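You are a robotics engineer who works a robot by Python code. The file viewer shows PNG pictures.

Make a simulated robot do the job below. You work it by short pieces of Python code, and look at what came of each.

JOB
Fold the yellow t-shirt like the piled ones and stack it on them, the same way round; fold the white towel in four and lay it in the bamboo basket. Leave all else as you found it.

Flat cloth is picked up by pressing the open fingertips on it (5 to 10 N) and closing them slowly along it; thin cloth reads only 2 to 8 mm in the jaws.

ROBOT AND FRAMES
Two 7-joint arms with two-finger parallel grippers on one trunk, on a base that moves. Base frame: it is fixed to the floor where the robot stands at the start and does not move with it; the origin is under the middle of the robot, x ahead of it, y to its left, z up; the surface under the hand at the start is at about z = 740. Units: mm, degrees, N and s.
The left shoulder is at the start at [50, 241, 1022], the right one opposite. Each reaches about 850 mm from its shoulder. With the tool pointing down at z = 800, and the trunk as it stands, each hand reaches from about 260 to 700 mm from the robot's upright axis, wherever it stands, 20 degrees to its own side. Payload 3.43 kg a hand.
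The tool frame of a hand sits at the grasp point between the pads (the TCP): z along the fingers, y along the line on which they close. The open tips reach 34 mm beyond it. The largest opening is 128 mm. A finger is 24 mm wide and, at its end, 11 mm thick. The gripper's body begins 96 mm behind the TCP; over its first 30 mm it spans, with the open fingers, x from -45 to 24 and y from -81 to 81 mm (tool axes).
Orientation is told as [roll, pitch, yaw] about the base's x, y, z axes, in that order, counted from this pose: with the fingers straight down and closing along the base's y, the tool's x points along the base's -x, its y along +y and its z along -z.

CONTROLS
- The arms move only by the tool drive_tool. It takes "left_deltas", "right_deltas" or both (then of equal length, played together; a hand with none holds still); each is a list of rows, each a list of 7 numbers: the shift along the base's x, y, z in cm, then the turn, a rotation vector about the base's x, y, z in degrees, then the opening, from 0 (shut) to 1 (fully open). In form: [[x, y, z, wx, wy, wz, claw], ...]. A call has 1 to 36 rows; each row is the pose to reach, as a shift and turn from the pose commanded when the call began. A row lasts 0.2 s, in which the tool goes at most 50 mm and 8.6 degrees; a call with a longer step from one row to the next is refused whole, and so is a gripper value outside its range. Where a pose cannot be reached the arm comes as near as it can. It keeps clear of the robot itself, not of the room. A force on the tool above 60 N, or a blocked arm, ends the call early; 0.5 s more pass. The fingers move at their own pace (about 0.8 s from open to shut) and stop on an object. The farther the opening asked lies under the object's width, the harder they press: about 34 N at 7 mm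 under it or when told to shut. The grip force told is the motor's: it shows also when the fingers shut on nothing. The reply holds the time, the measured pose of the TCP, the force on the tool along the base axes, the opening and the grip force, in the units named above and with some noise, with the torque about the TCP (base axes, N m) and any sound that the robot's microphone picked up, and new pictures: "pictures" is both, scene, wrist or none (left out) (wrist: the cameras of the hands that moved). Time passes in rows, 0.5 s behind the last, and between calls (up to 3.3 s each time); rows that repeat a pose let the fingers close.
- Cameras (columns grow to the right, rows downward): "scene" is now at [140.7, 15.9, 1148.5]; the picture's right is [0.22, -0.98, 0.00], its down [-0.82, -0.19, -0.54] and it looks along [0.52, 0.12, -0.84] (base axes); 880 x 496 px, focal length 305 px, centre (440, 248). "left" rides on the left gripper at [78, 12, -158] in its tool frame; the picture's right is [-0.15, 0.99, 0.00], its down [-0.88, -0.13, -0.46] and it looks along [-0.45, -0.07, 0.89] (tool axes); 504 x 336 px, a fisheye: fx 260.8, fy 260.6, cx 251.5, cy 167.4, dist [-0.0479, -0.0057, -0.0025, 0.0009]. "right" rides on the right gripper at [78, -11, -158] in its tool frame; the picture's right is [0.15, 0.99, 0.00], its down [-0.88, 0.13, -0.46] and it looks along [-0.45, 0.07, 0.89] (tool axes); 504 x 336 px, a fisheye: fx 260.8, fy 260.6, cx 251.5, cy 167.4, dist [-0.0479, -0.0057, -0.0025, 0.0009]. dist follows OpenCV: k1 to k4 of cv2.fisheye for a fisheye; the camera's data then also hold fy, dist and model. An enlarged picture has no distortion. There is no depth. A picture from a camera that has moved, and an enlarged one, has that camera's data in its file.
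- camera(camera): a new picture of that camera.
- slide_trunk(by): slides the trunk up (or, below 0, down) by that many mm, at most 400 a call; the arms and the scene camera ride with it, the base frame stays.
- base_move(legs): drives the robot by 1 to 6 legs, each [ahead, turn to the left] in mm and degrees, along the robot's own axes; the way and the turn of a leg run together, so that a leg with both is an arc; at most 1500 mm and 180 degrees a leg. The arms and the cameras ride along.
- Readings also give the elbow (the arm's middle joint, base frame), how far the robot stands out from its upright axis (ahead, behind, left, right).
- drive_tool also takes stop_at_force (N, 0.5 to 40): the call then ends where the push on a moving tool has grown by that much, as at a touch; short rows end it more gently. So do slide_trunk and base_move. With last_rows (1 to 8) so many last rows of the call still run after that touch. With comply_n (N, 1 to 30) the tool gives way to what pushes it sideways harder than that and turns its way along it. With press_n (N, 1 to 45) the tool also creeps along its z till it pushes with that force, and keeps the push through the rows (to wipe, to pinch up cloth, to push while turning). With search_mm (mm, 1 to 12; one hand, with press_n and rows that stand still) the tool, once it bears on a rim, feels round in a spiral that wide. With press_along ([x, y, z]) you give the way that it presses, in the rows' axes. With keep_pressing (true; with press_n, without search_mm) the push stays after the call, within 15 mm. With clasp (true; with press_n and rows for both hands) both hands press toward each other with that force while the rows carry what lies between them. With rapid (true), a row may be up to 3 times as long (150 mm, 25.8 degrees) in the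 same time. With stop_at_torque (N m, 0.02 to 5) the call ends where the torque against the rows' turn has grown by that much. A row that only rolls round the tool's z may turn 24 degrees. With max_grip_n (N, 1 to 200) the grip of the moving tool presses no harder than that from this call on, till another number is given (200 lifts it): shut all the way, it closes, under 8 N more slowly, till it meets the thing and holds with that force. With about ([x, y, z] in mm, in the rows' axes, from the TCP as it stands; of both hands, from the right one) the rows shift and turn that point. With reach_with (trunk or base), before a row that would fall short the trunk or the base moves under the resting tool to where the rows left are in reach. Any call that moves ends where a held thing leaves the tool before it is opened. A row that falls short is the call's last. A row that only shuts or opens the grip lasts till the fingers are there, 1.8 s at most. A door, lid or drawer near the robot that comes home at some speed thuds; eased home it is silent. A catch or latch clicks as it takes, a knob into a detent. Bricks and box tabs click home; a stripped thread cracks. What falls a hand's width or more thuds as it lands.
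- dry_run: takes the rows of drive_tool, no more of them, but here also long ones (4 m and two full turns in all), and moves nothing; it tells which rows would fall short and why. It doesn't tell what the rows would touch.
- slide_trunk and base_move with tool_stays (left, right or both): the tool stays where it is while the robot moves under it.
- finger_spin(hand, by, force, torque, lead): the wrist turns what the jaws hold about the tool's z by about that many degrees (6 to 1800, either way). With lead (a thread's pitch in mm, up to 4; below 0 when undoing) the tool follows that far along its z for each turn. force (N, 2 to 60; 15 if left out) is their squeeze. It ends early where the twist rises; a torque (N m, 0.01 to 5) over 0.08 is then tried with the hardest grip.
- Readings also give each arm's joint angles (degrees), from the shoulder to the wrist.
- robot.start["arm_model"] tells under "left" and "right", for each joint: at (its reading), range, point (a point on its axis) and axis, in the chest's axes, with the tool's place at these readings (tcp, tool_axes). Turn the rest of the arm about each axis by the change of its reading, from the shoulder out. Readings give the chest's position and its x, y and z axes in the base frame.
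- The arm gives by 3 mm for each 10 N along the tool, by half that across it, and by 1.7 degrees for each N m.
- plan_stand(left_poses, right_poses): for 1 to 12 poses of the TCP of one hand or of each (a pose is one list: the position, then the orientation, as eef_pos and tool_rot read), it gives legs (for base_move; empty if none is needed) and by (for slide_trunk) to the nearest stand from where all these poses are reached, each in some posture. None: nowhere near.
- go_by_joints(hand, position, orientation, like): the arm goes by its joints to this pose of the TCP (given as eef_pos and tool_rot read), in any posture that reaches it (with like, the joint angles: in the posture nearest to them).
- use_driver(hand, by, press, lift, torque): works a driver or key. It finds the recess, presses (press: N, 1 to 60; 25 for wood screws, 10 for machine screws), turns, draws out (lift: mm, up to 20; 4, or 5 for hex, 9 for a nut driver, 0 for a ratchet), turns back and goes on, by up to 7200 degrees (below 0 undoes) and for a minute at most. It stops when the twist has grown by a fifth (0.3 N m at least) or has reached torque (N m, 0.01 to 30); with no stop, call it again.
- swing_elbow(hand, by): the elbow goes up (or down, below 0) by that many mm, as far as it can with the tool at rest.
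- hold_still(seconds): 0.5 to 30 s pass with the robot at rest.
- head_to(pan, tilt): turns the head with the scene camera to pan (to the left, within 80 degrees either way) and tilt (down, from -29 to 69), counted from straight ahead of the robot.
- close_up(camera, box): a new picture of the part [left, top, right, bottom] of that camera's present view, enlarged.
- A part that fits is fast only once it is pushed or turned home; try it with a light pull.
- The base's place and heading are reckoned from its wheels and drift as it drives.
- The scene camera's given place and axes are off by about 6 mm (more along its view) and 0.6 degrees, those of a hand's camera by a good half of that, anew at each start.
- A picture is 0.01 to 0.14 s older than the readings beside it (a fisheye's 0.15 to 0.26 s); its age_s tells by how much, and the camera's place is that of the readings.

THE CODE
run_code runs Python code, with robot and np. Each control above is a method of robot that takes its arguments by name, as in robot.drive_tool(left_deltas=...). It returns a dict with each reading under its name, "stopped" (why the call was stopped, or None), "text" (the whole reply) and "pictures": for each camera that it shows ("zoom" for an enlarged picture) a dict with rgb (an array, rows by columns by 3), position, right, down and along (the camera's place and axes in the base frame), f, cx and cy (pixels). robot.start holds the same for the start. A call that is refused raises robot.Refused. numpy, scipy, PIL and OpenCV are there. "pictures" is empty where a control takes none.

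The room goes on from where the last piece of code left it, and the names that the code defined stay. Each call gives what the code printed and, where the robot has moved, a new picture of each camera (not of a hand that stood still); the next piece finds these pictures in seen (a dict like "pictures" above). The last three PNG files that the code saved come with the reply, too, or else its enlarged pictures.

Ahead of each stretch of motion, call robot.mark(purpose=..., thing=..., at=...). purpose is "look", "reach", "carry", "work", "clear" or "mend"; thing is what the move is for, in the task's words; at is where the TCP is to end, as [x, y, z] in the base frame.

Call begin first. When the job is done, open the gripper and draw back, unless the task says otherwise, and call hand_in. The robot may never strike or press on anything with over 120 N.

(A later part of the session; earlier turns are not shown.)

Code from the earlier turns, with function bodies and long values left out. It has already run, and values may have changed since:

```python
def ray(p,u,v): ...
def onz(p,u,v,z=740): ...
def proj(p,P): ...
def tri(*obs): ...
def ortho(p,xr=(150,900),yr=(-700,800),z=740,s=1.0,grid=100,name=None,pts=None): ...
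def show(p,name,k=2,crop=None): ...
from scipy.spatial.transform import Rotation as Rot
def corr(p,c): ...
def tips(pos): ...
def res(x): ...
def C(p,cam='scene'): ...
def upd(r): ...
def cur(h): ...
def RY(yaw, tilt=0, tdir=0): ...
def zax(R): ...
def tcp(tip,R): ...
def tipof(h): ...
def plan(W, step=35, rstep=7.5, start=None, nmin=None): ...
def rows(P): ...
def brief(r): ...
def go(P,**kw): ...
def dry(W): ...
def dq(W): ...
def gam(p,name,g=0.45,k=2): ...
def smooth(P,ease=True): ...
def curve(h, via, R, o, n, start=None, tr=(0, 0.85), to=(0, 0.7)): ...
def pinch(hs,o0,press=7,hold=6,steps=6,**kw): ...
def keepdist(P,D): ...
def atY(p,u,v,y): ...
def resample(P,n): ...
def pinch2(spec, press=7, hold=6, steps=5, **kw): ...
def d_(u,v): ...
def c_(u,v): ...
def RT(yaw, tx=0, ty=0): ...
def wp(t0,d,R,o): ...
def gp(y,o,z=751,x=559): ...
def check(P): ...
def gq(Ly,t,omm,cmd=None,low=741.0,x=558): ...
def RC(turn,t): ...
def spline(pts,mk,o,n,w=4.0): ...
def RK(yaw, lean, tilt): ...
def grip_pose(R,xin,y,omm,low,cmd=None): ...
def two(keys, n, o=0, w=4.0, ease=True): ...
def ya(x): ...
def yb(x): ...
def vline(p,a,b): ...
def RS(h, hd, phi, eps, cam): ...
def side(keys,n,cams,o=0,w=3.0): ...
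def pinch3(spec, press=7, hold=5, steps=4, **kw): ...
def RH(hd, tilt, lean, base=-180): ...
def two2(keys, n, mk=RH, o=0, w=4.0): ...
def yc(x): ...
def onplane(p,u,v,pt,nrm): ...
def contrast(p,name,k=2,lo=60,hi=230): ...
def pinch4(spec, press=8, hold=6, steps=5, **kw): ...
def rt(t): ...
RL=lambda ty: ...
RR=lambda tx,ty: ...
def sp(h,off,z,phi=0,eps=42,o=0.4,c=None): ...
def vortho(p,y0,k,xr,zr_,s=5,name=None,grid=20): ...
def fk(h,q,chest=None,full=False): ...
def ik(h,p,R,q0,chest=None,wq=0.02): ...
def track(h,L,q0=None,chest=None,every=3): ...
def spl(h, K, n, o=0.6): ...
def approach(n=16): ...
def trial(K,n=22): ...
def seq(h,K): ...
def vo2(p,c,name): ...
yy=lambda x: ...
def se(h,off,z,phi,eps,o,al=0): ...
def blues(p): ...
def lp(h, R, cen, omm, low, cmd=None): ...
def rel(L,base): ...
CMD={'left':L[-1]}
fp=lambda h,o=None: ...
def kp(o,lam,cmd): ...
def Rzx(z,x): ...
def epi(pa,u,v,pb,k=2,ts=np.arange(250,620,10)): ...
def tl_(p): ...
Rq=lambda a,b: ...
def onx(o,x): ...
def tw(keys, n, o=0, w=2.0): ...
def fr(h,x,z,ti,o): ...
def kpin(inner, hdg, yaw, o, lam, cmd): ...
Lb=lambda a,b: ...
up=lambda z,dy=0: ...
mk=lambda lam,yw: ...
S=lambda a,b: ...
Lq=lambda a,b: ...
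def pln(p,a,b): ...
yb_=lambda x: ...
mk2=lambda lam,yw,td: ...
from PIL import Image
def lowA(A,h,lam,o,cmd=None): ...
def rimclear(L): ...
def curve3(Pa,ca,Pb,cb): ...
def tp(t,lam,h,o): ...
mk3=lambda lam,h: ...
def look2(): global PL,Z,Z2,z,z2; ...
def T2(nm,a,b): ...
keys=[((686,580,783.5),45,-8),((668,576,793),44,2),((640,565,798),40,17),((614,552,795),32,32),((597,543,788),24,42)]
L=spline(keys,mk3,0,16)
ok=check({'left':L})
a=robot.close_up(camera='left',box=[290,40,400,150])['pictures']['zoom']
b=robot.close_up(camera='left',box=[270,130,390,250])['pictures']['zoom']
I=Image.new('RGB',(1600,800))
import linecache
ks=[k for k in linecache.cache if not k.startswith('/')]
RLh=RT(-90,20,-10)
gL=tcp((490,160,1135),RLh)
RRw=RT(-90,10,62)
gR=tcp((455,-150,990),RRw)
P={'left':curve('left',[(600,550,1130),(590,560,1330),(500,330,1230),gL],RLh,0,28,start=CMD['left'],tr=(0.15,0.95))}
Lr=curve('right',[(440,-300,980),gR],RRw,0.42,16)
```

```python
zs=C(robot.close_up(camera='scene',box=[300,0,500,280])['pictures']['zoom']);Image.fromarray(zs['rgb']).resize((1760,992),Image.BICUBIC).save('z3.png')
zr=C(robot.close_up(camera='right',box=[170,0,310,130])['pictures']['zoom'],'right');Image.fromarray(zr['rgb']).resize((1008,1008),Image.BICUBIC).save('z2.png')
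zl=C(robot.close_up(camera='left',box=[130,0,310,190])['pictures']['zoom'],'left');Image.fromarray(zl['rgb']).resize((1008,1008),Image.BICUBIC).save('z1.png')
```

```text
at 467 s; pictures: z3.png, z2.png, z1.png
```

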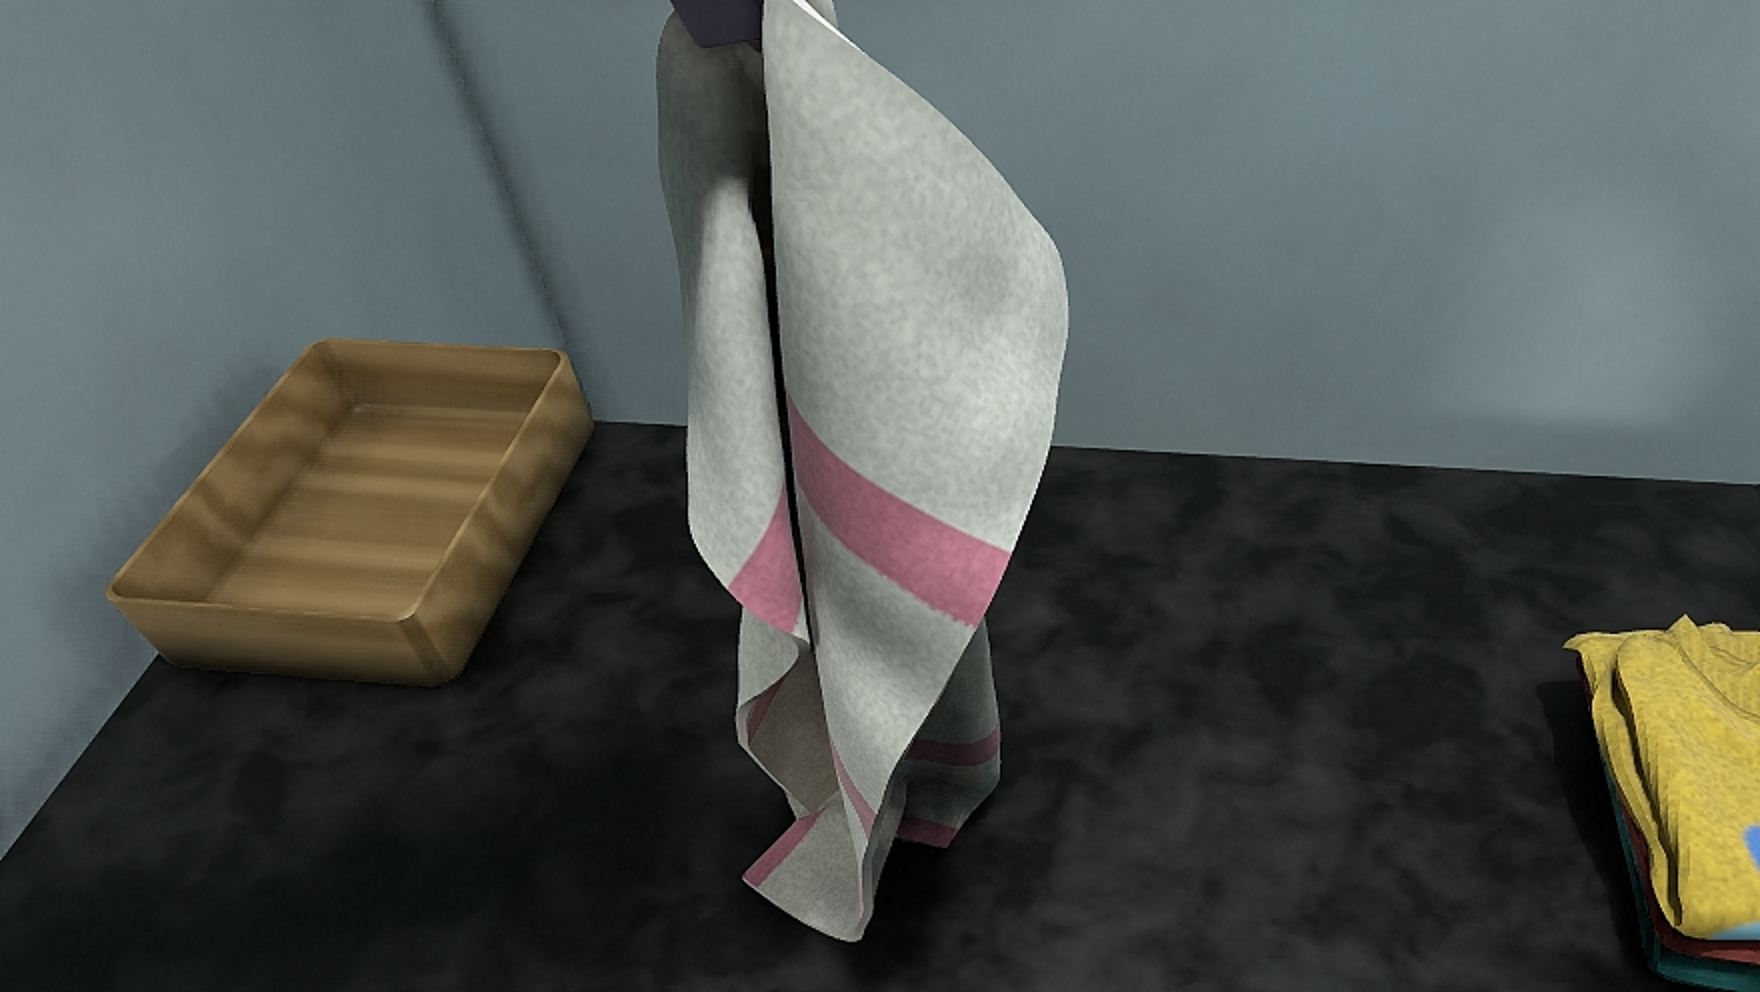

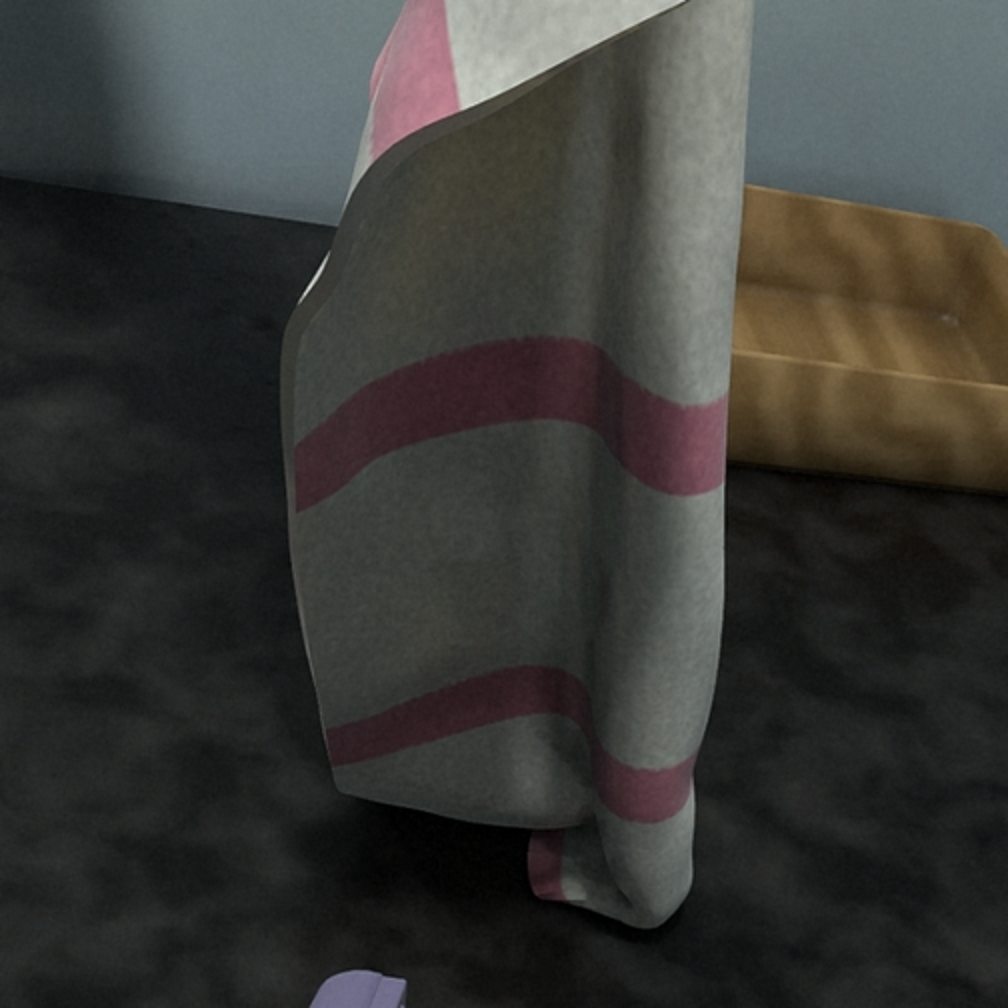

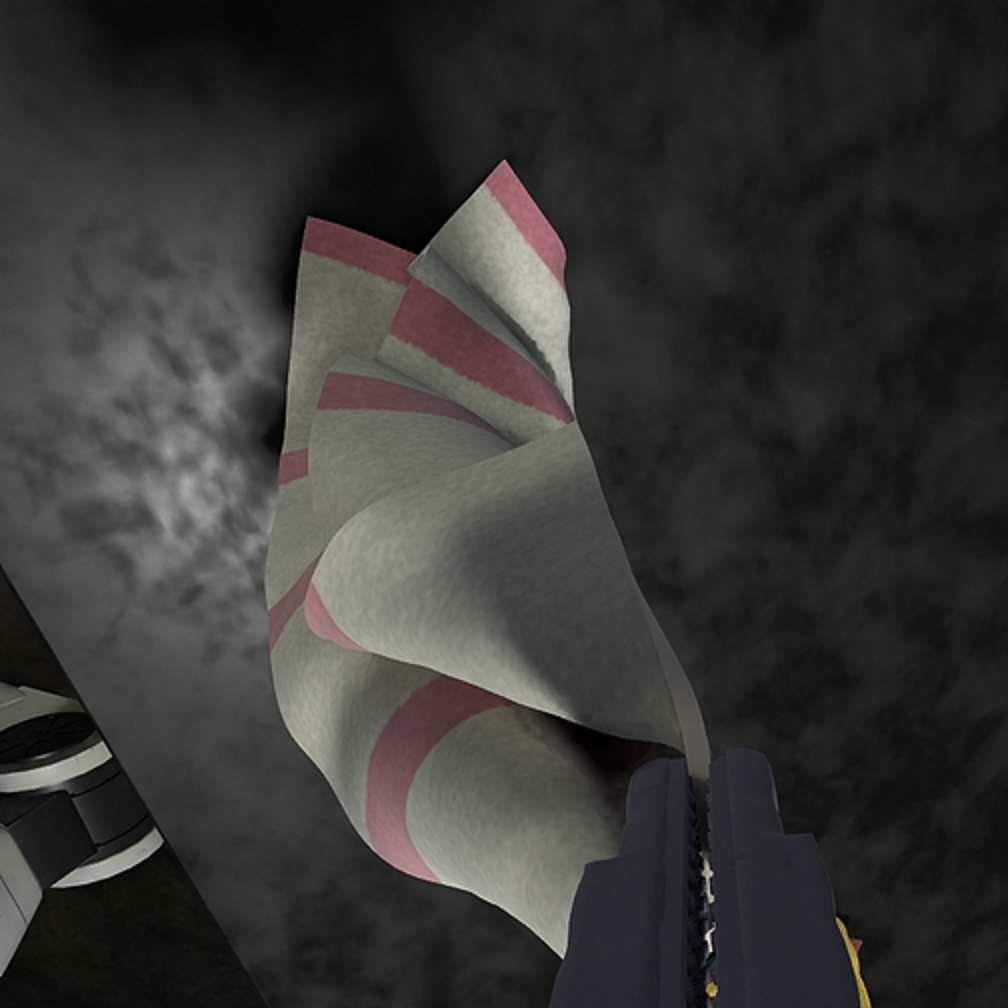

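```python
def TT(nm,A,a,B,b,ka=2,kb=2): 
    q=tri((A,a[0]/ka,a[1]/ka),(B,b[0]/kb,b[1]/kb));print(nm,q);return q[0]
s1=TT('stripe up',zs,(1012,552),zr,(460,110));s2=TT('stripe low',zs,(975,628),zr,(372,160))
eb=[(1012,552),(1035,495),(1052,430),(1067,330),(1065,275),(1048,235),(1000,175),(930,105),(850,45),(800,5)]
for q,e,b in curve3(zr,[(u/2,v/2) for u,v in[(520,82),(580,52),(640,22),(688,0)]],zs,[(u/2,v/2) for u,v in eb]): print(q,e,b*2,np.linalg.norm(q-s1).round())
print(tipof('left'))
TT('pink corner near',zs,(742,879),zl,(307,216))
print('P',onz(zl,576/2,423/2,1020),[onz(zl,504/2,160/2,745)])
for uv in[(1065,275),(1048,235)]:
    o,d=ray(zs,uv[0]/2,uv[1]/2)
    for t in range(330,460,20):
        q=o+d*t;print(uv,q.round(),np.linalg.norm(q-s1).round(),np.linalg.norm(q-tipof('left')).round())
```

```text
stripe up (array([ 441.6,   87.3, 1017.2]), [0.9, 0.9])
stripe low (array([ 424.6,   95.6, 1001.1]), [0.5, 0.5])
[ 452.2   85.  1024.2] 0.1 [1028.  514.] 13.0
[ 463.    82.8 1032.3] 0.0 [1042.  470.] 27.0
[ 473.6   81.6 1039.8] 0.0 [1052.  426.] 40.0
[ 482.1   81.9 1045. ] 0.1 [1058.  394.] 49.0
[ 489.5  159.4 1134.9]
pink corner near (array([468.3, 251.8, 743.4]), [2.4, 2.4])
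P [ 504.3  208.1 1020. ] [array([558.5, 261.6, 745. ])]
(1065, 275) [ 476.   79. 1084.] 75.0 96.0
(1065, 275) [ 494.   82. 1074.] 77.0 98.0
(1065, 275) [ 511.   86. 1065.] 84.0 104.0
(1065, 275) [ 528.   89. 1055.] 95.0 113.0
(1065, 275) [ 545.   92. 1046.] 108.0 125.0
(1065, 275) [ 563.   96. 1036.] 123.0 138.0
(1065, 275) [ 580.   99. 1027.] 139.0 153.0
(1048, 235) [ 480.   84. 1092.] 84.0 87.0
(1048, 235) [ 497.   88. 1083.] 86.0 89.0
(1048, 235) [ 515.   92. 1074.] 93.0 95.0
(1048, 235) [ 532.   95. 1065.] 103.0 104.0
(1048, 235) [ 550.   99. 1056.] 115.0 116.0
(1048, 235) [ 567.  103. 1047.] 130.0 130.0
(1048, 235) [ 585.  106. 1038.] 146.0 146.0
at 467 s; pictures: none, as the robot has not moved
```

```python
t0=CMD['left'][0]+34*zax(CMD['left'][1]);R0_=CMD['left'][1];n=14;L=[]
t1=np.array([515.,140,1135])
for k in range(1,n+1):
    t=k/n;e=0.55*t+0.45*(3*t*t-2*t**3)
    R=Rot.from_euler('z',-70*e,degrees=True)*RT(-90,20-8*e,-10+8*e)
    L.append((tcp(t0+(t1-t0)*e,R),R,0))
Qe=t1+Rot.from_euler('z',-70,degrees=True).apply([24,-74,-71]);print(Qe)
dQ=np.array([0.2,0.93,0.3]);dQ/=np.linalg.norm(dQ);RQ=Rzx(dQ,(0,0,1))
P={'left':L,'right':curve('right',[tcp(Qe-115*dQ,RQ)],RQ,0.42,n,start=CMD['right'])}
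print(P['right'][-1][0])
if check(P):
    robot.mark(purpose='mend',thing='white towel',at=[float(v) for v in P['right'][-1][0]])
    r=go(P);CMD['left']=P['left'][-1];CMD['right']=P['right'][-1]
    zs=C(robot.close_up(camera='scene',box=[300,0,560,280])['pictures']['zoom']);Image.fromarray(zs['rgb']).resize((1760,992),Image.BICUBIC).save('z3.png')
    zr=C(robot.close_up(camera='right',box=[150,0,350,200])['pictures']['zoom'],'right');Image.fromarray(zr['rgb']).resize((1008,1008),Image.BICUBIC).save('z2.png')
    zl=C(robot.close_up(camera='left',box=[130,0,370,240])['pictures']['zoom'],'left');Image.fromarray(zl['rgb']).resize((1008,1008),Image.BICUBIC).save('z1.png')
```

```text
[ 453.7   92.1 1064. ]
[ 423.8  -46.8 1019.2]
left 14 max step 3.6 max turn 6.3
right 14 max step 11.8 max turn 4.0
every row is in reach
stopped: None t 469.8
left [513.5, 147.4, 1168.1] [11.9, -1.8, -159.9] F [-2.2, 2.2, 1.2] open 2.7 grip 34.1 elbow [337.0, 394.0, 1247.0] q [120.1, 33.1, -80.4, 79.2, 117.6, -108.0, -103.6]
right [423.2, -47.3, 1019.4] [179.3, 72.3, 77.0] F [4.7, 0.4, 3.6] open 52.8 grip 0.0 elbow [246.0, -514.0, 1060.0] q [73.1, 65.0, -105.8, 125.3, 47.1, 39.9, -162.7]
left joints allow a turn about the tool's z of: [70.0, -300.0] | right joints allow a turn about the tool's z of: [350.0, -110.0] | robot x, y, heading: [55.5, 0.5, 0.0] | chest position: [54.9, 0.1, 1108.2] | stops so far: 1
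at 471 s; pictures: scene, right, left, z3.png, z2.png, z1.png
```

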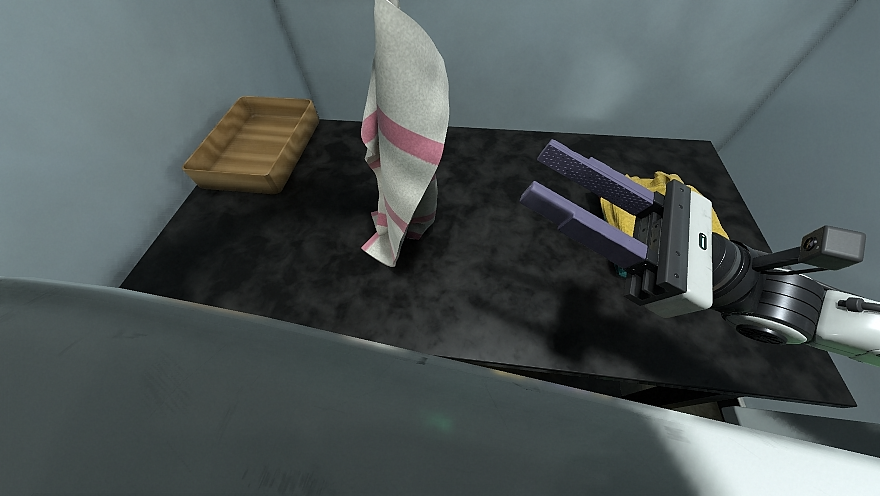

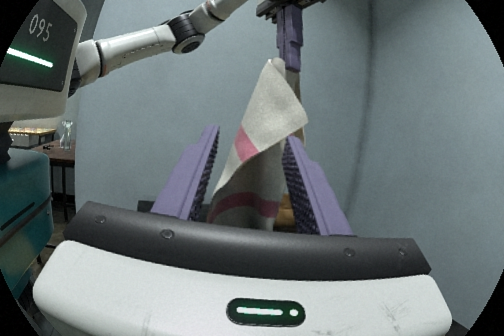

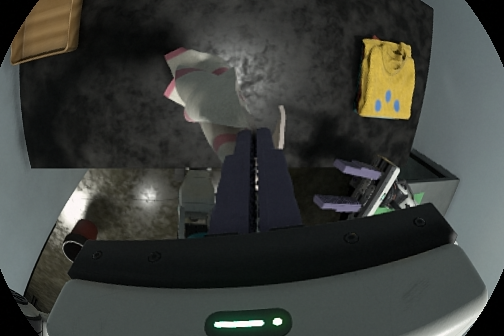

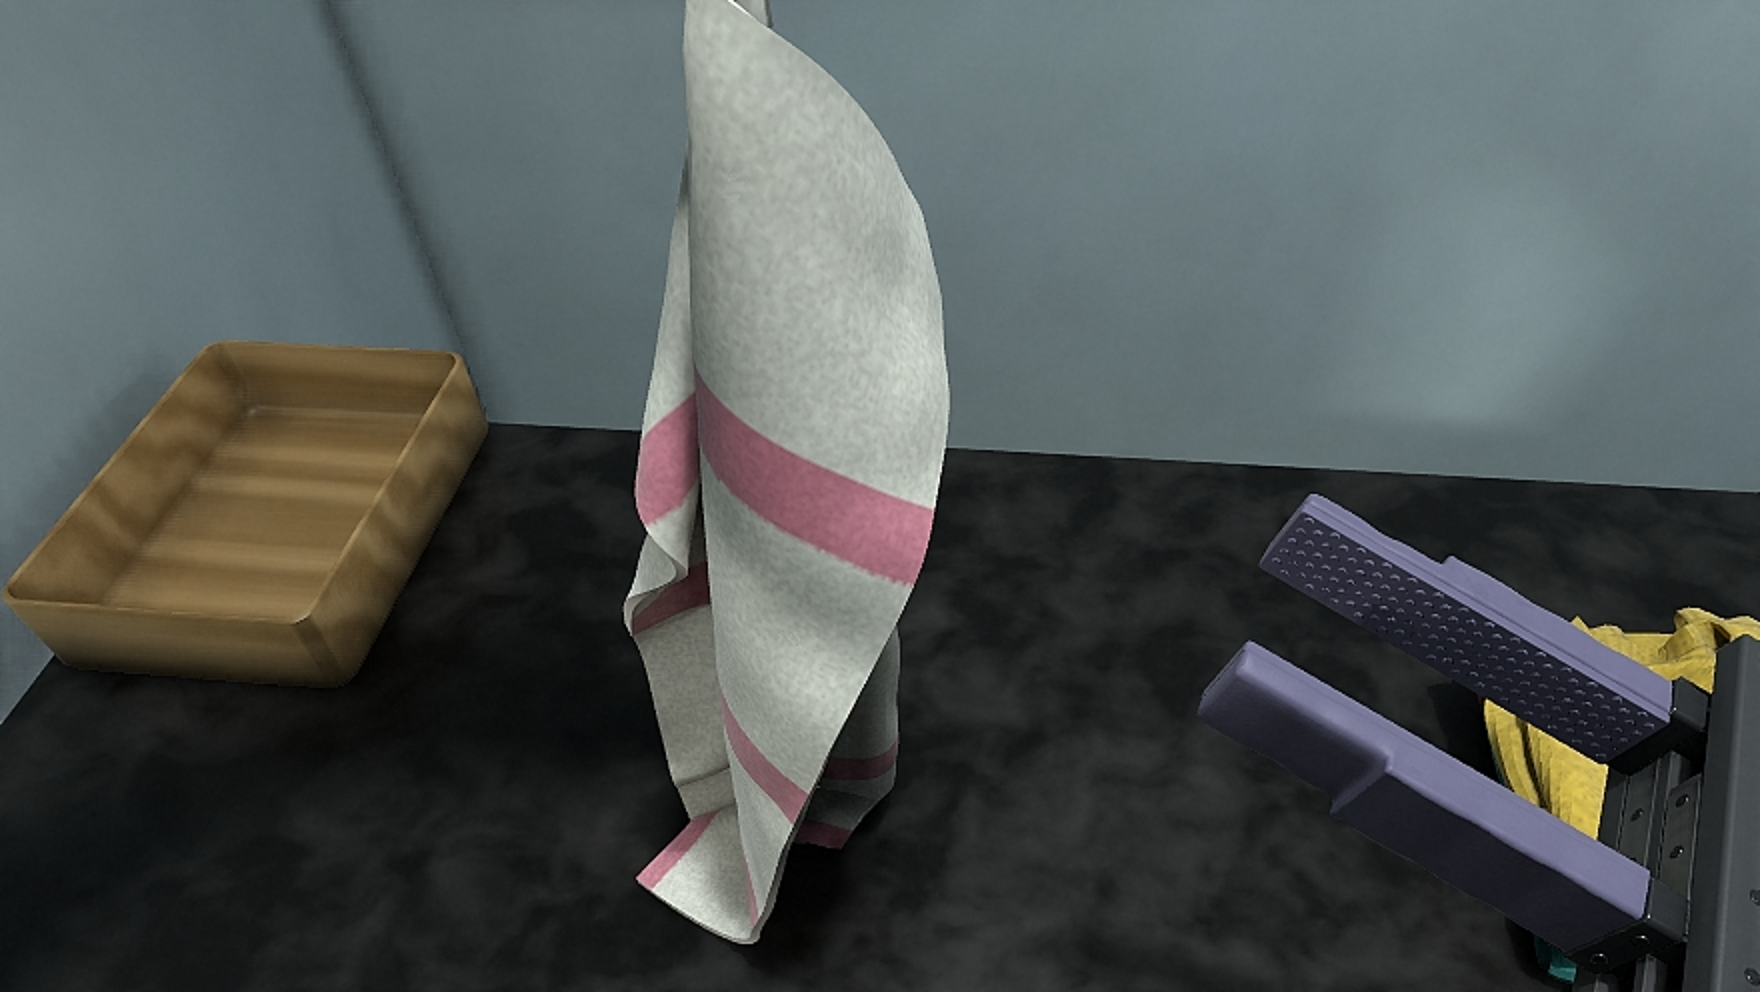

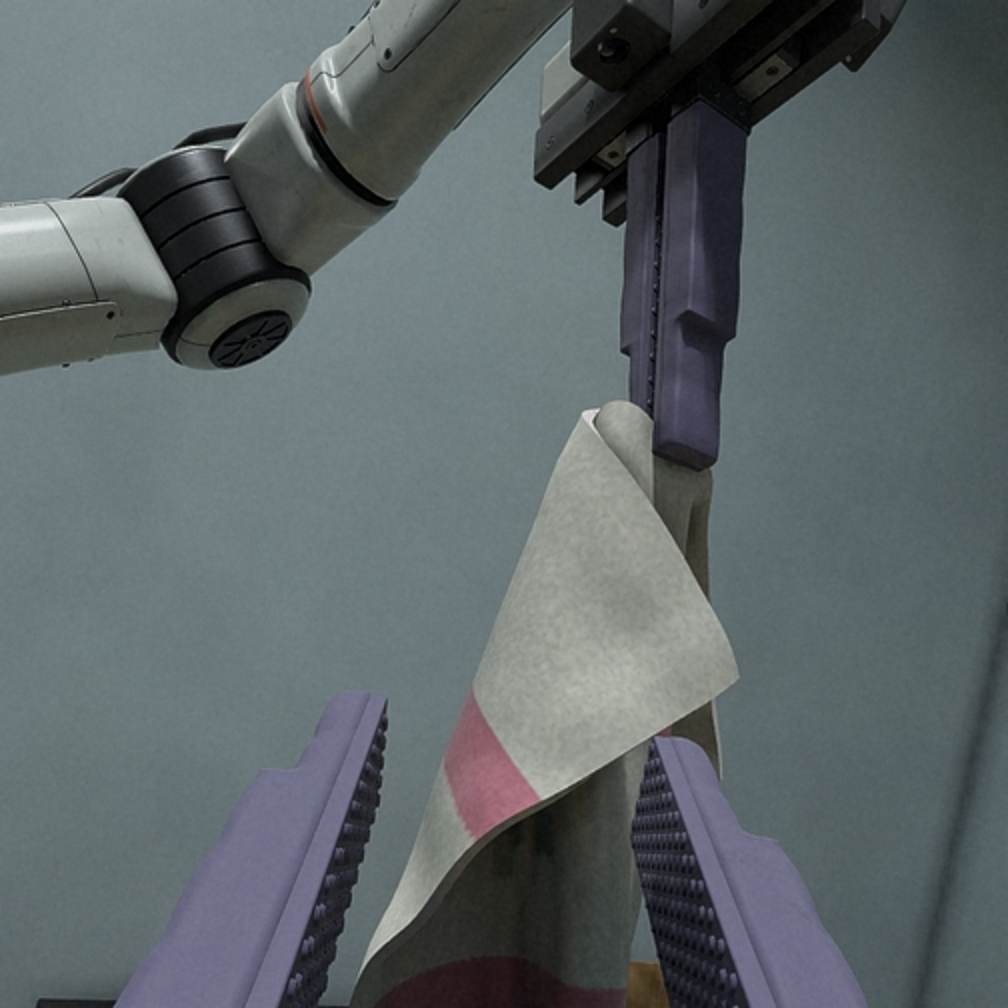

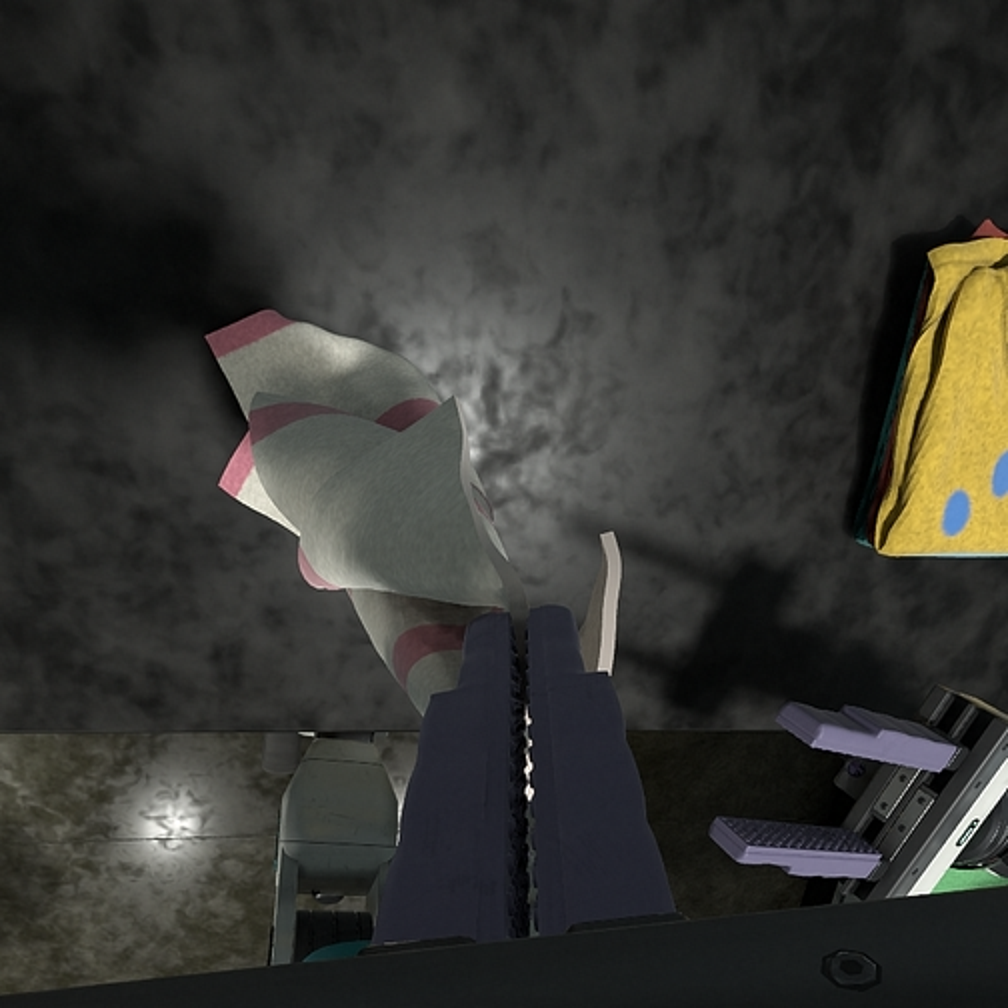

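```python
Q=TT('Q r-l',zr,(739,679),zl,(607,533))
s1=TT('stripe up',zs,(934,510),zr,(540,801));s2=TT('stripe low',zs,(912,585),zr,(477,838))
su=TT('stripe up left',zs,(697,373),zr,(472,690))
eb=[(934,510),(949,410),(942,290),(921,205),(880,135),(830,72),(775,32),(735,5)]
print('Q in scene',np.array(proj(zs,Q))*2)
for q,e,b in curve3(zr,[(u/2,v/2) for u,v in[(600,765),(660,728),(700,703),(738,679),(730,640),(712,602),(685,555),(655,510),(625,470),(595,428)]],zs,[(u/2,v/2) for u,v in eb]): print(q,e,b*2,np.linalg.norm(q-Q).round())
Pc=TT('P r-l',zr,(718,770),zl,(456,398))
```

```text
Q r-l (array([ 534.2,   96.8, 1060.4]), [0.3, 0.3])
stripe up (array([ 468.5,   84.6, 1013.8]), [0.7, 0.7])
stripe low (array([450.4,  87.9, 999.1]), [0.0, 0.0])
stripe up left (array([ 462. ,  156.1, 1049.3]), [6.8, 6.8])
Q in scene [938.4 251.3]
[ 486.    84.8 1026.9] 0.1 [944. 442.] 60.0
[ 505.6   88.3 1040.9] 0.1 [946. 364.] 36.0
[ 519.7   92.2 1050.5] 0.1 [944. 310.] 18.0
[ 535.5   99.3 1060.6] 0.1 [932. 248.] 3.0
[ 530.6  100.6 1072.7] 0.1 [924. 216.] 13.0
[ 522.7  102.6 1084.1] 0.1 [910. 188.] 27.0
[ 511.8  105.7 1097.8] 0.0 [890. 152.] 44.0
[ 499.6  107.9 1110.2] 0.0 [868. 120.] 62.0
[ 487.9  110.  1120.9] 0.0 [846.  94.] 77.0
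[ 479.7  122.9 1134.9] 0.0 [780.  36.] 96.0
P r-l (array([ 562.2,  150. , 1026.7]), [2.2, 2.2])
at 471 s; pictures: none, as the robot has not moved
```

```python
up=np.array([-8,0,105.])
P={'left':curve('left',[CMD['left'][0]+up],CMD['left'][1],0,8,start=CMD['left']),'right':curve('right',[CMD['right'][0]+up],CMD['right'][1],0.42,8,start=CMD['right'])}
def look3():
    global zs,zr,zl
    zs=C(robot.close_up(camera='scene',box=[300,0,560,280])['pictures']['zoom']);Image.fromarray(zs['rgb']).resize((1760,992),Image.BICUBIC).save('z3.png')
    zr=C(robot.close_up(camera='right',box=[150,0,350,200])['pictures']['zoom'],'right');Image.fromarray(zr['rgb']).resize((1008,1008),Image.BICUBIC).save('z2.png')
    zl=C(robot.close_up(camera='left',box=[130,0,370,240])['pictures']['zoom'],'left');Image.fromarray(zl['rgb']).resize((1008,1008),Image.BICUBIC).save('z1.png')
if check(P):
    robot.mark(purpose='mend',thing='white towel',at=[float(v) for v in P['left'][-1][0]])
    r=go(P);CMD['left']=P['left'][-1];CMD['right']=P['right'][-1]
```

```text
left 8 max step 15.9 max turn 0.2
right 8 max step 15.9 max turn 0.3
every row is in reach
stopped: None t 475.1
left [506.5, 147.4, 1273.9] [11.9, -2.3, -160.1] F [-2.8, 4.3, -0.8] open 2.7 grip 33.8 elbow [306.0, 339.0, 1324.0] q [137.5, 22.0, -95.0, 54.3, 130.3, -115.5, -115.0]
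right [416.3, -46.8, 1124.5] [179.3, 72.4, 77.6] F [4.4, 1.3, 2.9] open 52.8 grip 0.0 elbow [226.0, -527.0, 1097.0] q [86.5, 70.7, -99.0, 134.6, 52.8, 28.8, -151.3]
left joints allow a turn about the tool's z of: [50.0, -300.0] | right joints allow a turn about the tool's z of: [340.0, -130.0] | robot x, y, heading: [55.5, 0.5, 0.0] | chest position: [55.1, 0.2, 1107.6] | stops so far: 1
at 475 s; pictures: scene, right, left
```

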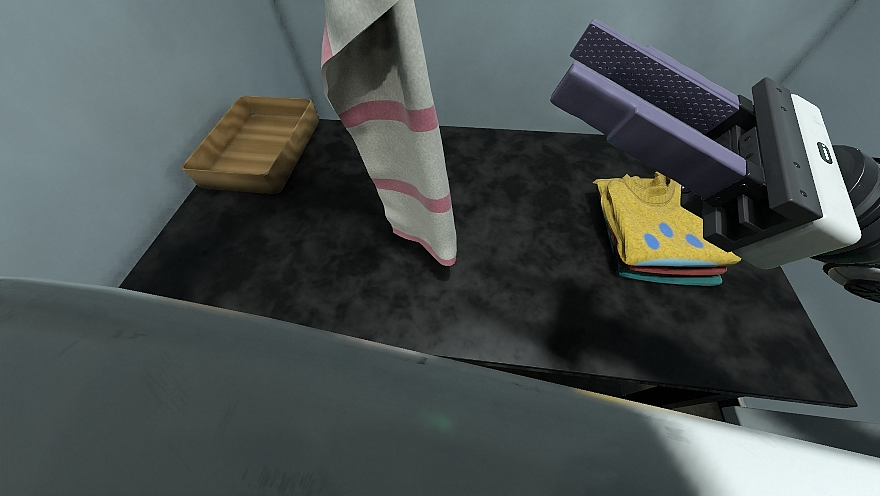

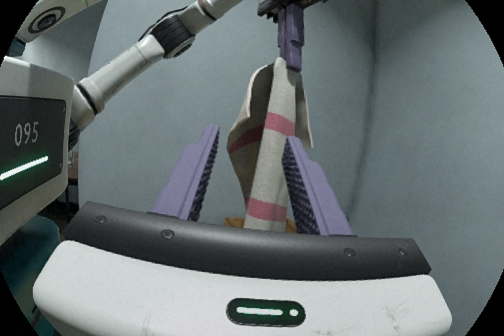

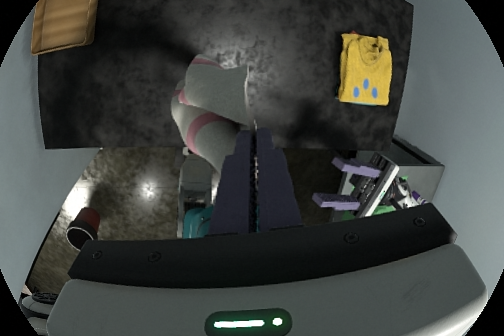

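```python
look3()
```

```text
at 478 s; pictures: z3.png, z2.png, z1.png
```

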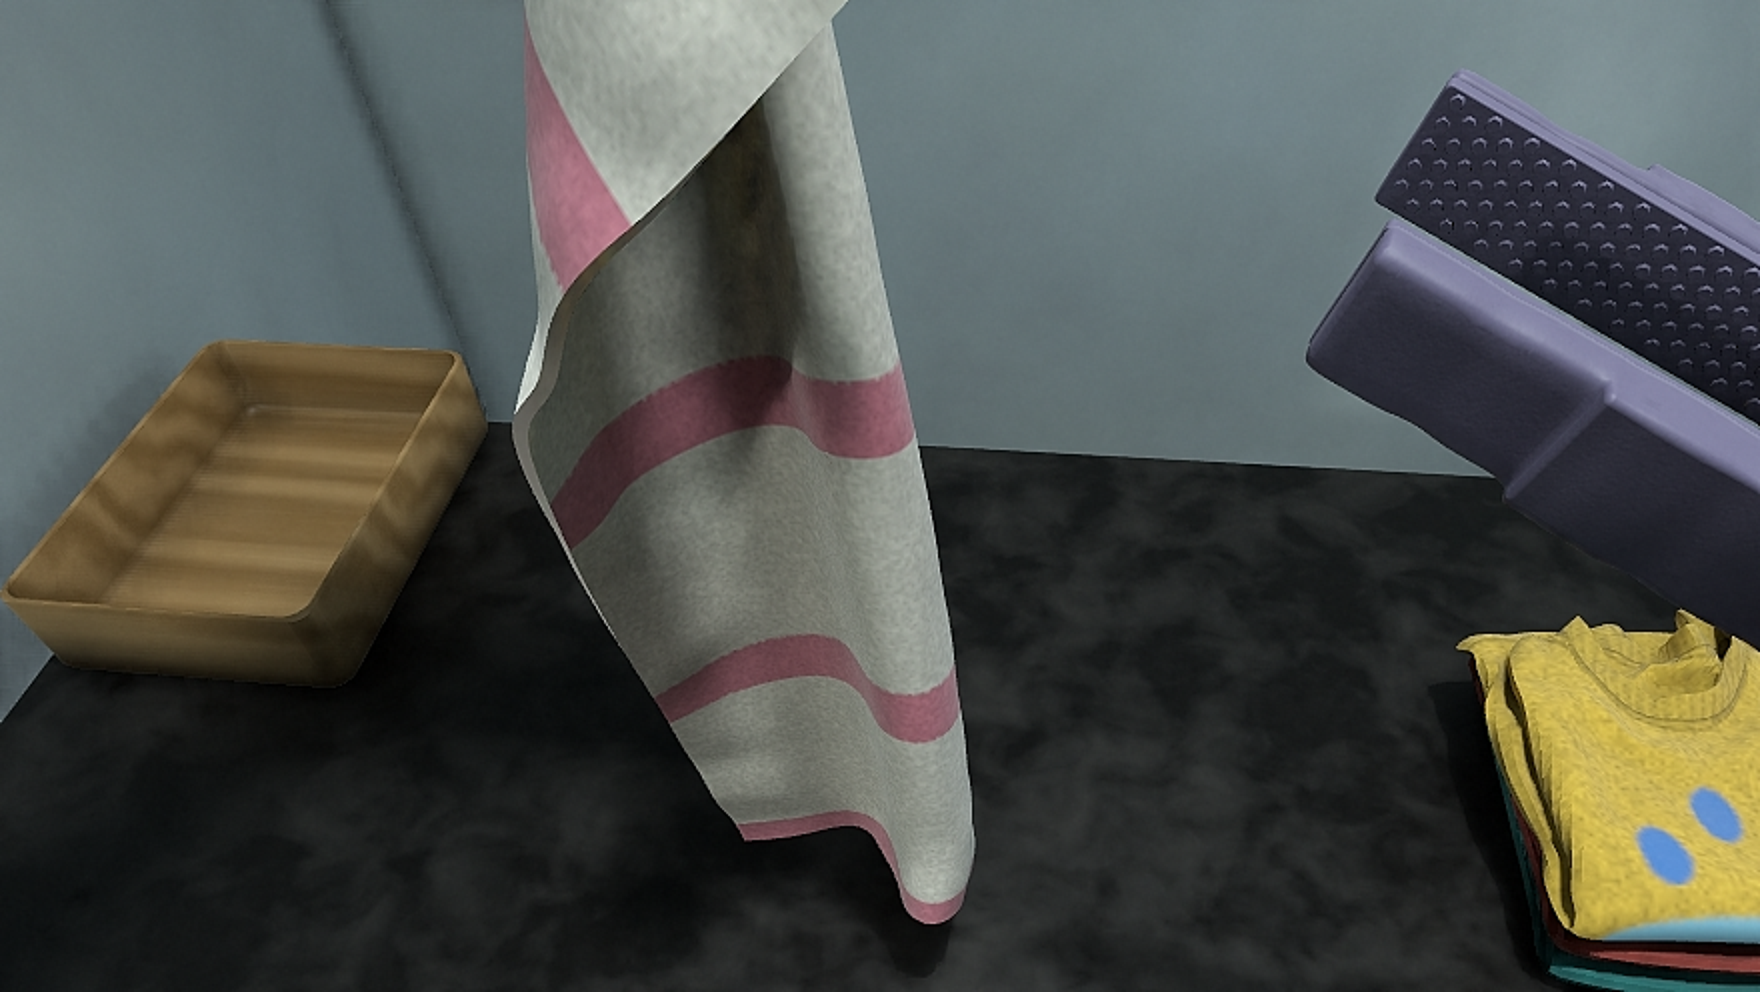

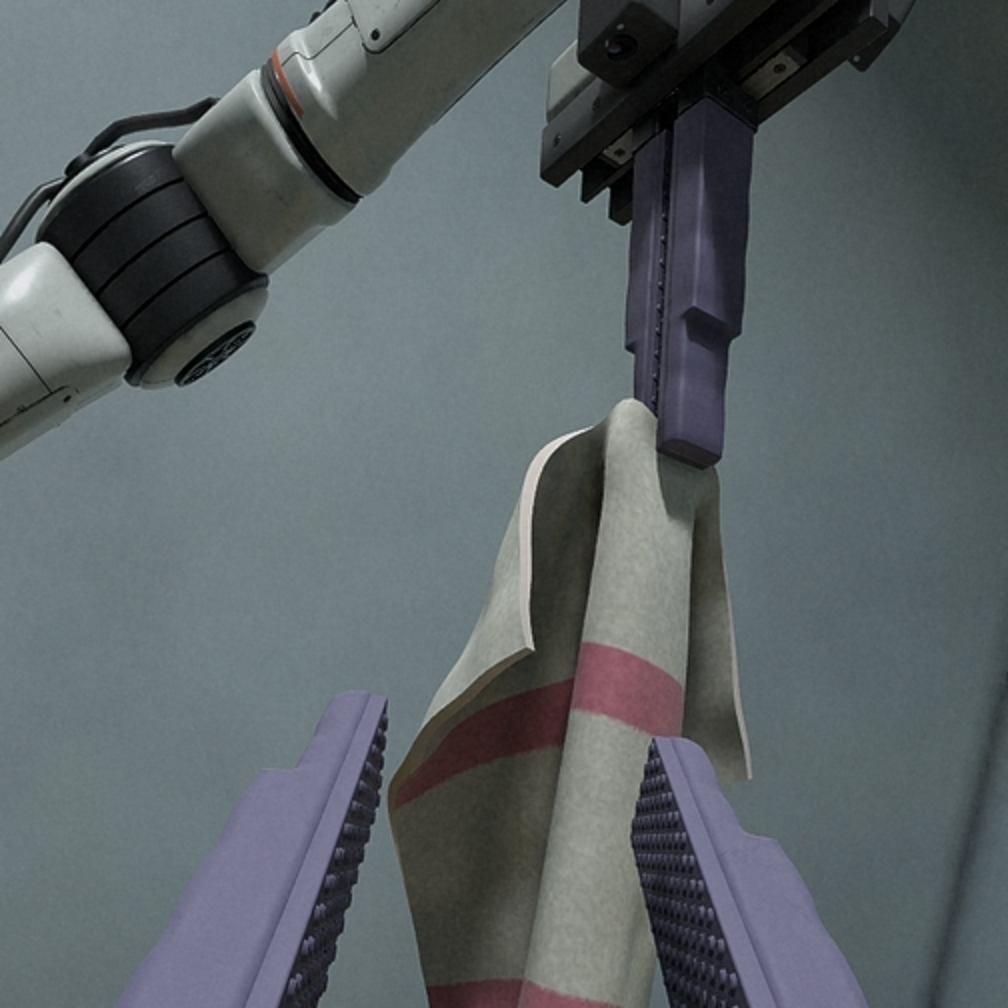

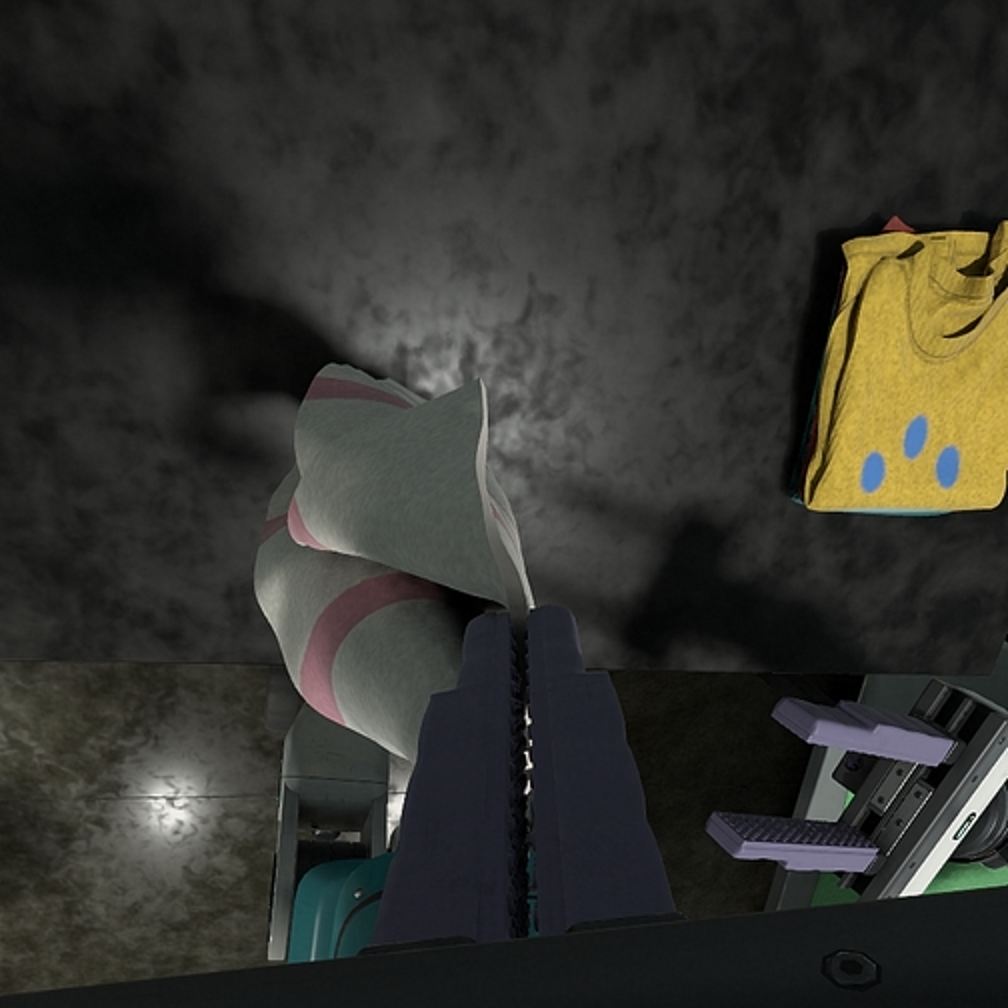

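```python
eb=[(565,290),(632,222),(690,168),(760,92),(835,15),(848,0),(900,-55),(980,-135)]
for q,e,b in curve3(zr,[(u/2,v/2) for u,v in[(440,715),(460,700),(480,682),(500,665),(515,656),(531,651)]],zs,[(u/2,v/2) for u,v in eb]): print(q,e,b*2)
Q=q
o,d=ray(zr,531/2,651/2);print('ray',d, 'dist to left tips',np.linalg.norm(Q-tipof('left')))
for uv in[(526,600),(524,550),(527,500),(540,460),(565,438)]:
    o,d=ray(zr,uv[0]/2,uv[1]/2);print(uv,[ (o+d*t).round() for t in (315,335,355)])
print(tipof('right'),np.linalg.norm(Q-o))
```

```text
[ 430.5  115.5 1139.2] 0.0 [744. 110.]
[ 434.9  107.8 1145.2] 0.0 [782.  70.]
[ 438.7   99.2 1151.7] 0.0 [826.  24.]
[ 442.6   91.8 1157.7] 0.0 [864. -18.]
[ 445.8   87.5 1160.9] 0.0 [888. -44.]
[ 449.7   84.5 1163. ] 0.0 [908. -64.]
ray [0.3 1.  0. ] dist to left tips 111.8314150388732
(526, 600) [array([ 447.,   88., 1178.]), array([ 452.,  107., 1180.]), array([ 457.,  127., 1181.])]
(524, 550) [array([ 444.,   87., 1192.]), array([ 449.,  106., 1195.]), array([ 453.,  126., 1197.])]
(527, 500) [array([ 442.,   85., 1206.]), array([ 447.,  104., 1209.]), array([ 452.,  124., 1213.])]
(540, 460) [array([ 444.,   83., 1217.]), array([ 448.,  102., 1221.]), array([ 453.,  121., 1225.])]
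(565, 438) [array([ 449.,   80., 1224.]), array([ 454.,   98., 1228.]), array([ 460.,  117., 1233.])]
[ 422.9  -15.1 1134.8] 311.3870038200647
at 478 s; pictures: none, as the robot has not moved
```

```python
Q=np.array([449,82,1163.]);lQ=np.array([-0.42,0.72,-0.55]);sQ=np.array([0,0.54,0.84])
dQ=np.cos(np.radians(22))*sQ+np.sin(np.radians(22))*lQ;dQ/=np.linalg.norm(dQ)
xQ=np.sin(np.radians(22))*sQ-np.cos(np.radians(22))*lQ
RQ=Rzx(dQ,xQ*0.6+np.array([0,0,0.4]));tQ=Q+14*lQ+34*dQ+np.array([2,0,0]);print(tQ,dQ,RQ.apply([0,1,0]))
L=curve('right',[tcp(tQ-105*dQ,RQ),tcp(tQ-52*dQ,RQ)],RQ,0.32,9,start=CMD['right'])
L+=[(tcp(tQ-s*dQ,RQ),RQ,0.32) for s in(38,24,12,4,0)]
P={'right':L}
if check(P):
    robot.mark(purpose='mend',thing='white towel',at=[float(v) for v in L[-1][0]])
    r=go(P);CMD['right']=L[-1]
    zs=C(robot.close_up(camera='scene',box=[300,0,500,140])['pictures']['zoom']);Image.fromarray(zs['rgb']).save('z3.png')
    zr=C(robot.close_up(camera='right',box=[180,40,330,190])['pictures']['zoom'],'right');Image.fromarray(zr['rgb']).resize((1008,1008),Image.BICUBIC).save('z2.png')
```

```text
[ 439.6  119.  1175.3] [-0.2  0.8  0.6] [ 0.9  0.3 -0.2]
right 14 max step 15.5 max turn 4.6
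every row is in reach
stopped: None t 483.9
left [506.5, 147.2, 1273.5] [11.9, -2.3, -160.1] F [-3.1, 3.5, -0.6] open 2.7 grip 34.0 elbow [306.0, 340.0, 1324.0] q [137.4, 22.1, -94.9, 54.7, 130.3, -115.4, -114.9]
right [444.5, 92.3, 1155.0] [-165.3, 52.5, 119.6] F [4.5, 1.5, 3.7] open 42.0 grip 0.1 elbow [383.0, -374.0, 1070.0] q [82.7, 29.0, -97.9, 102.2, 53.8, 52.3, -134.8]
right joints allow a turn about the tool's z of: [310.0, -120.0] | robot x, y, heading: [55.5, 0.5, 0.0] | chest position: [55.0, 0.1, 1108.4] | stops so far: 1
at 484 s; pictures: scene, right, z3.png, z2.png
```

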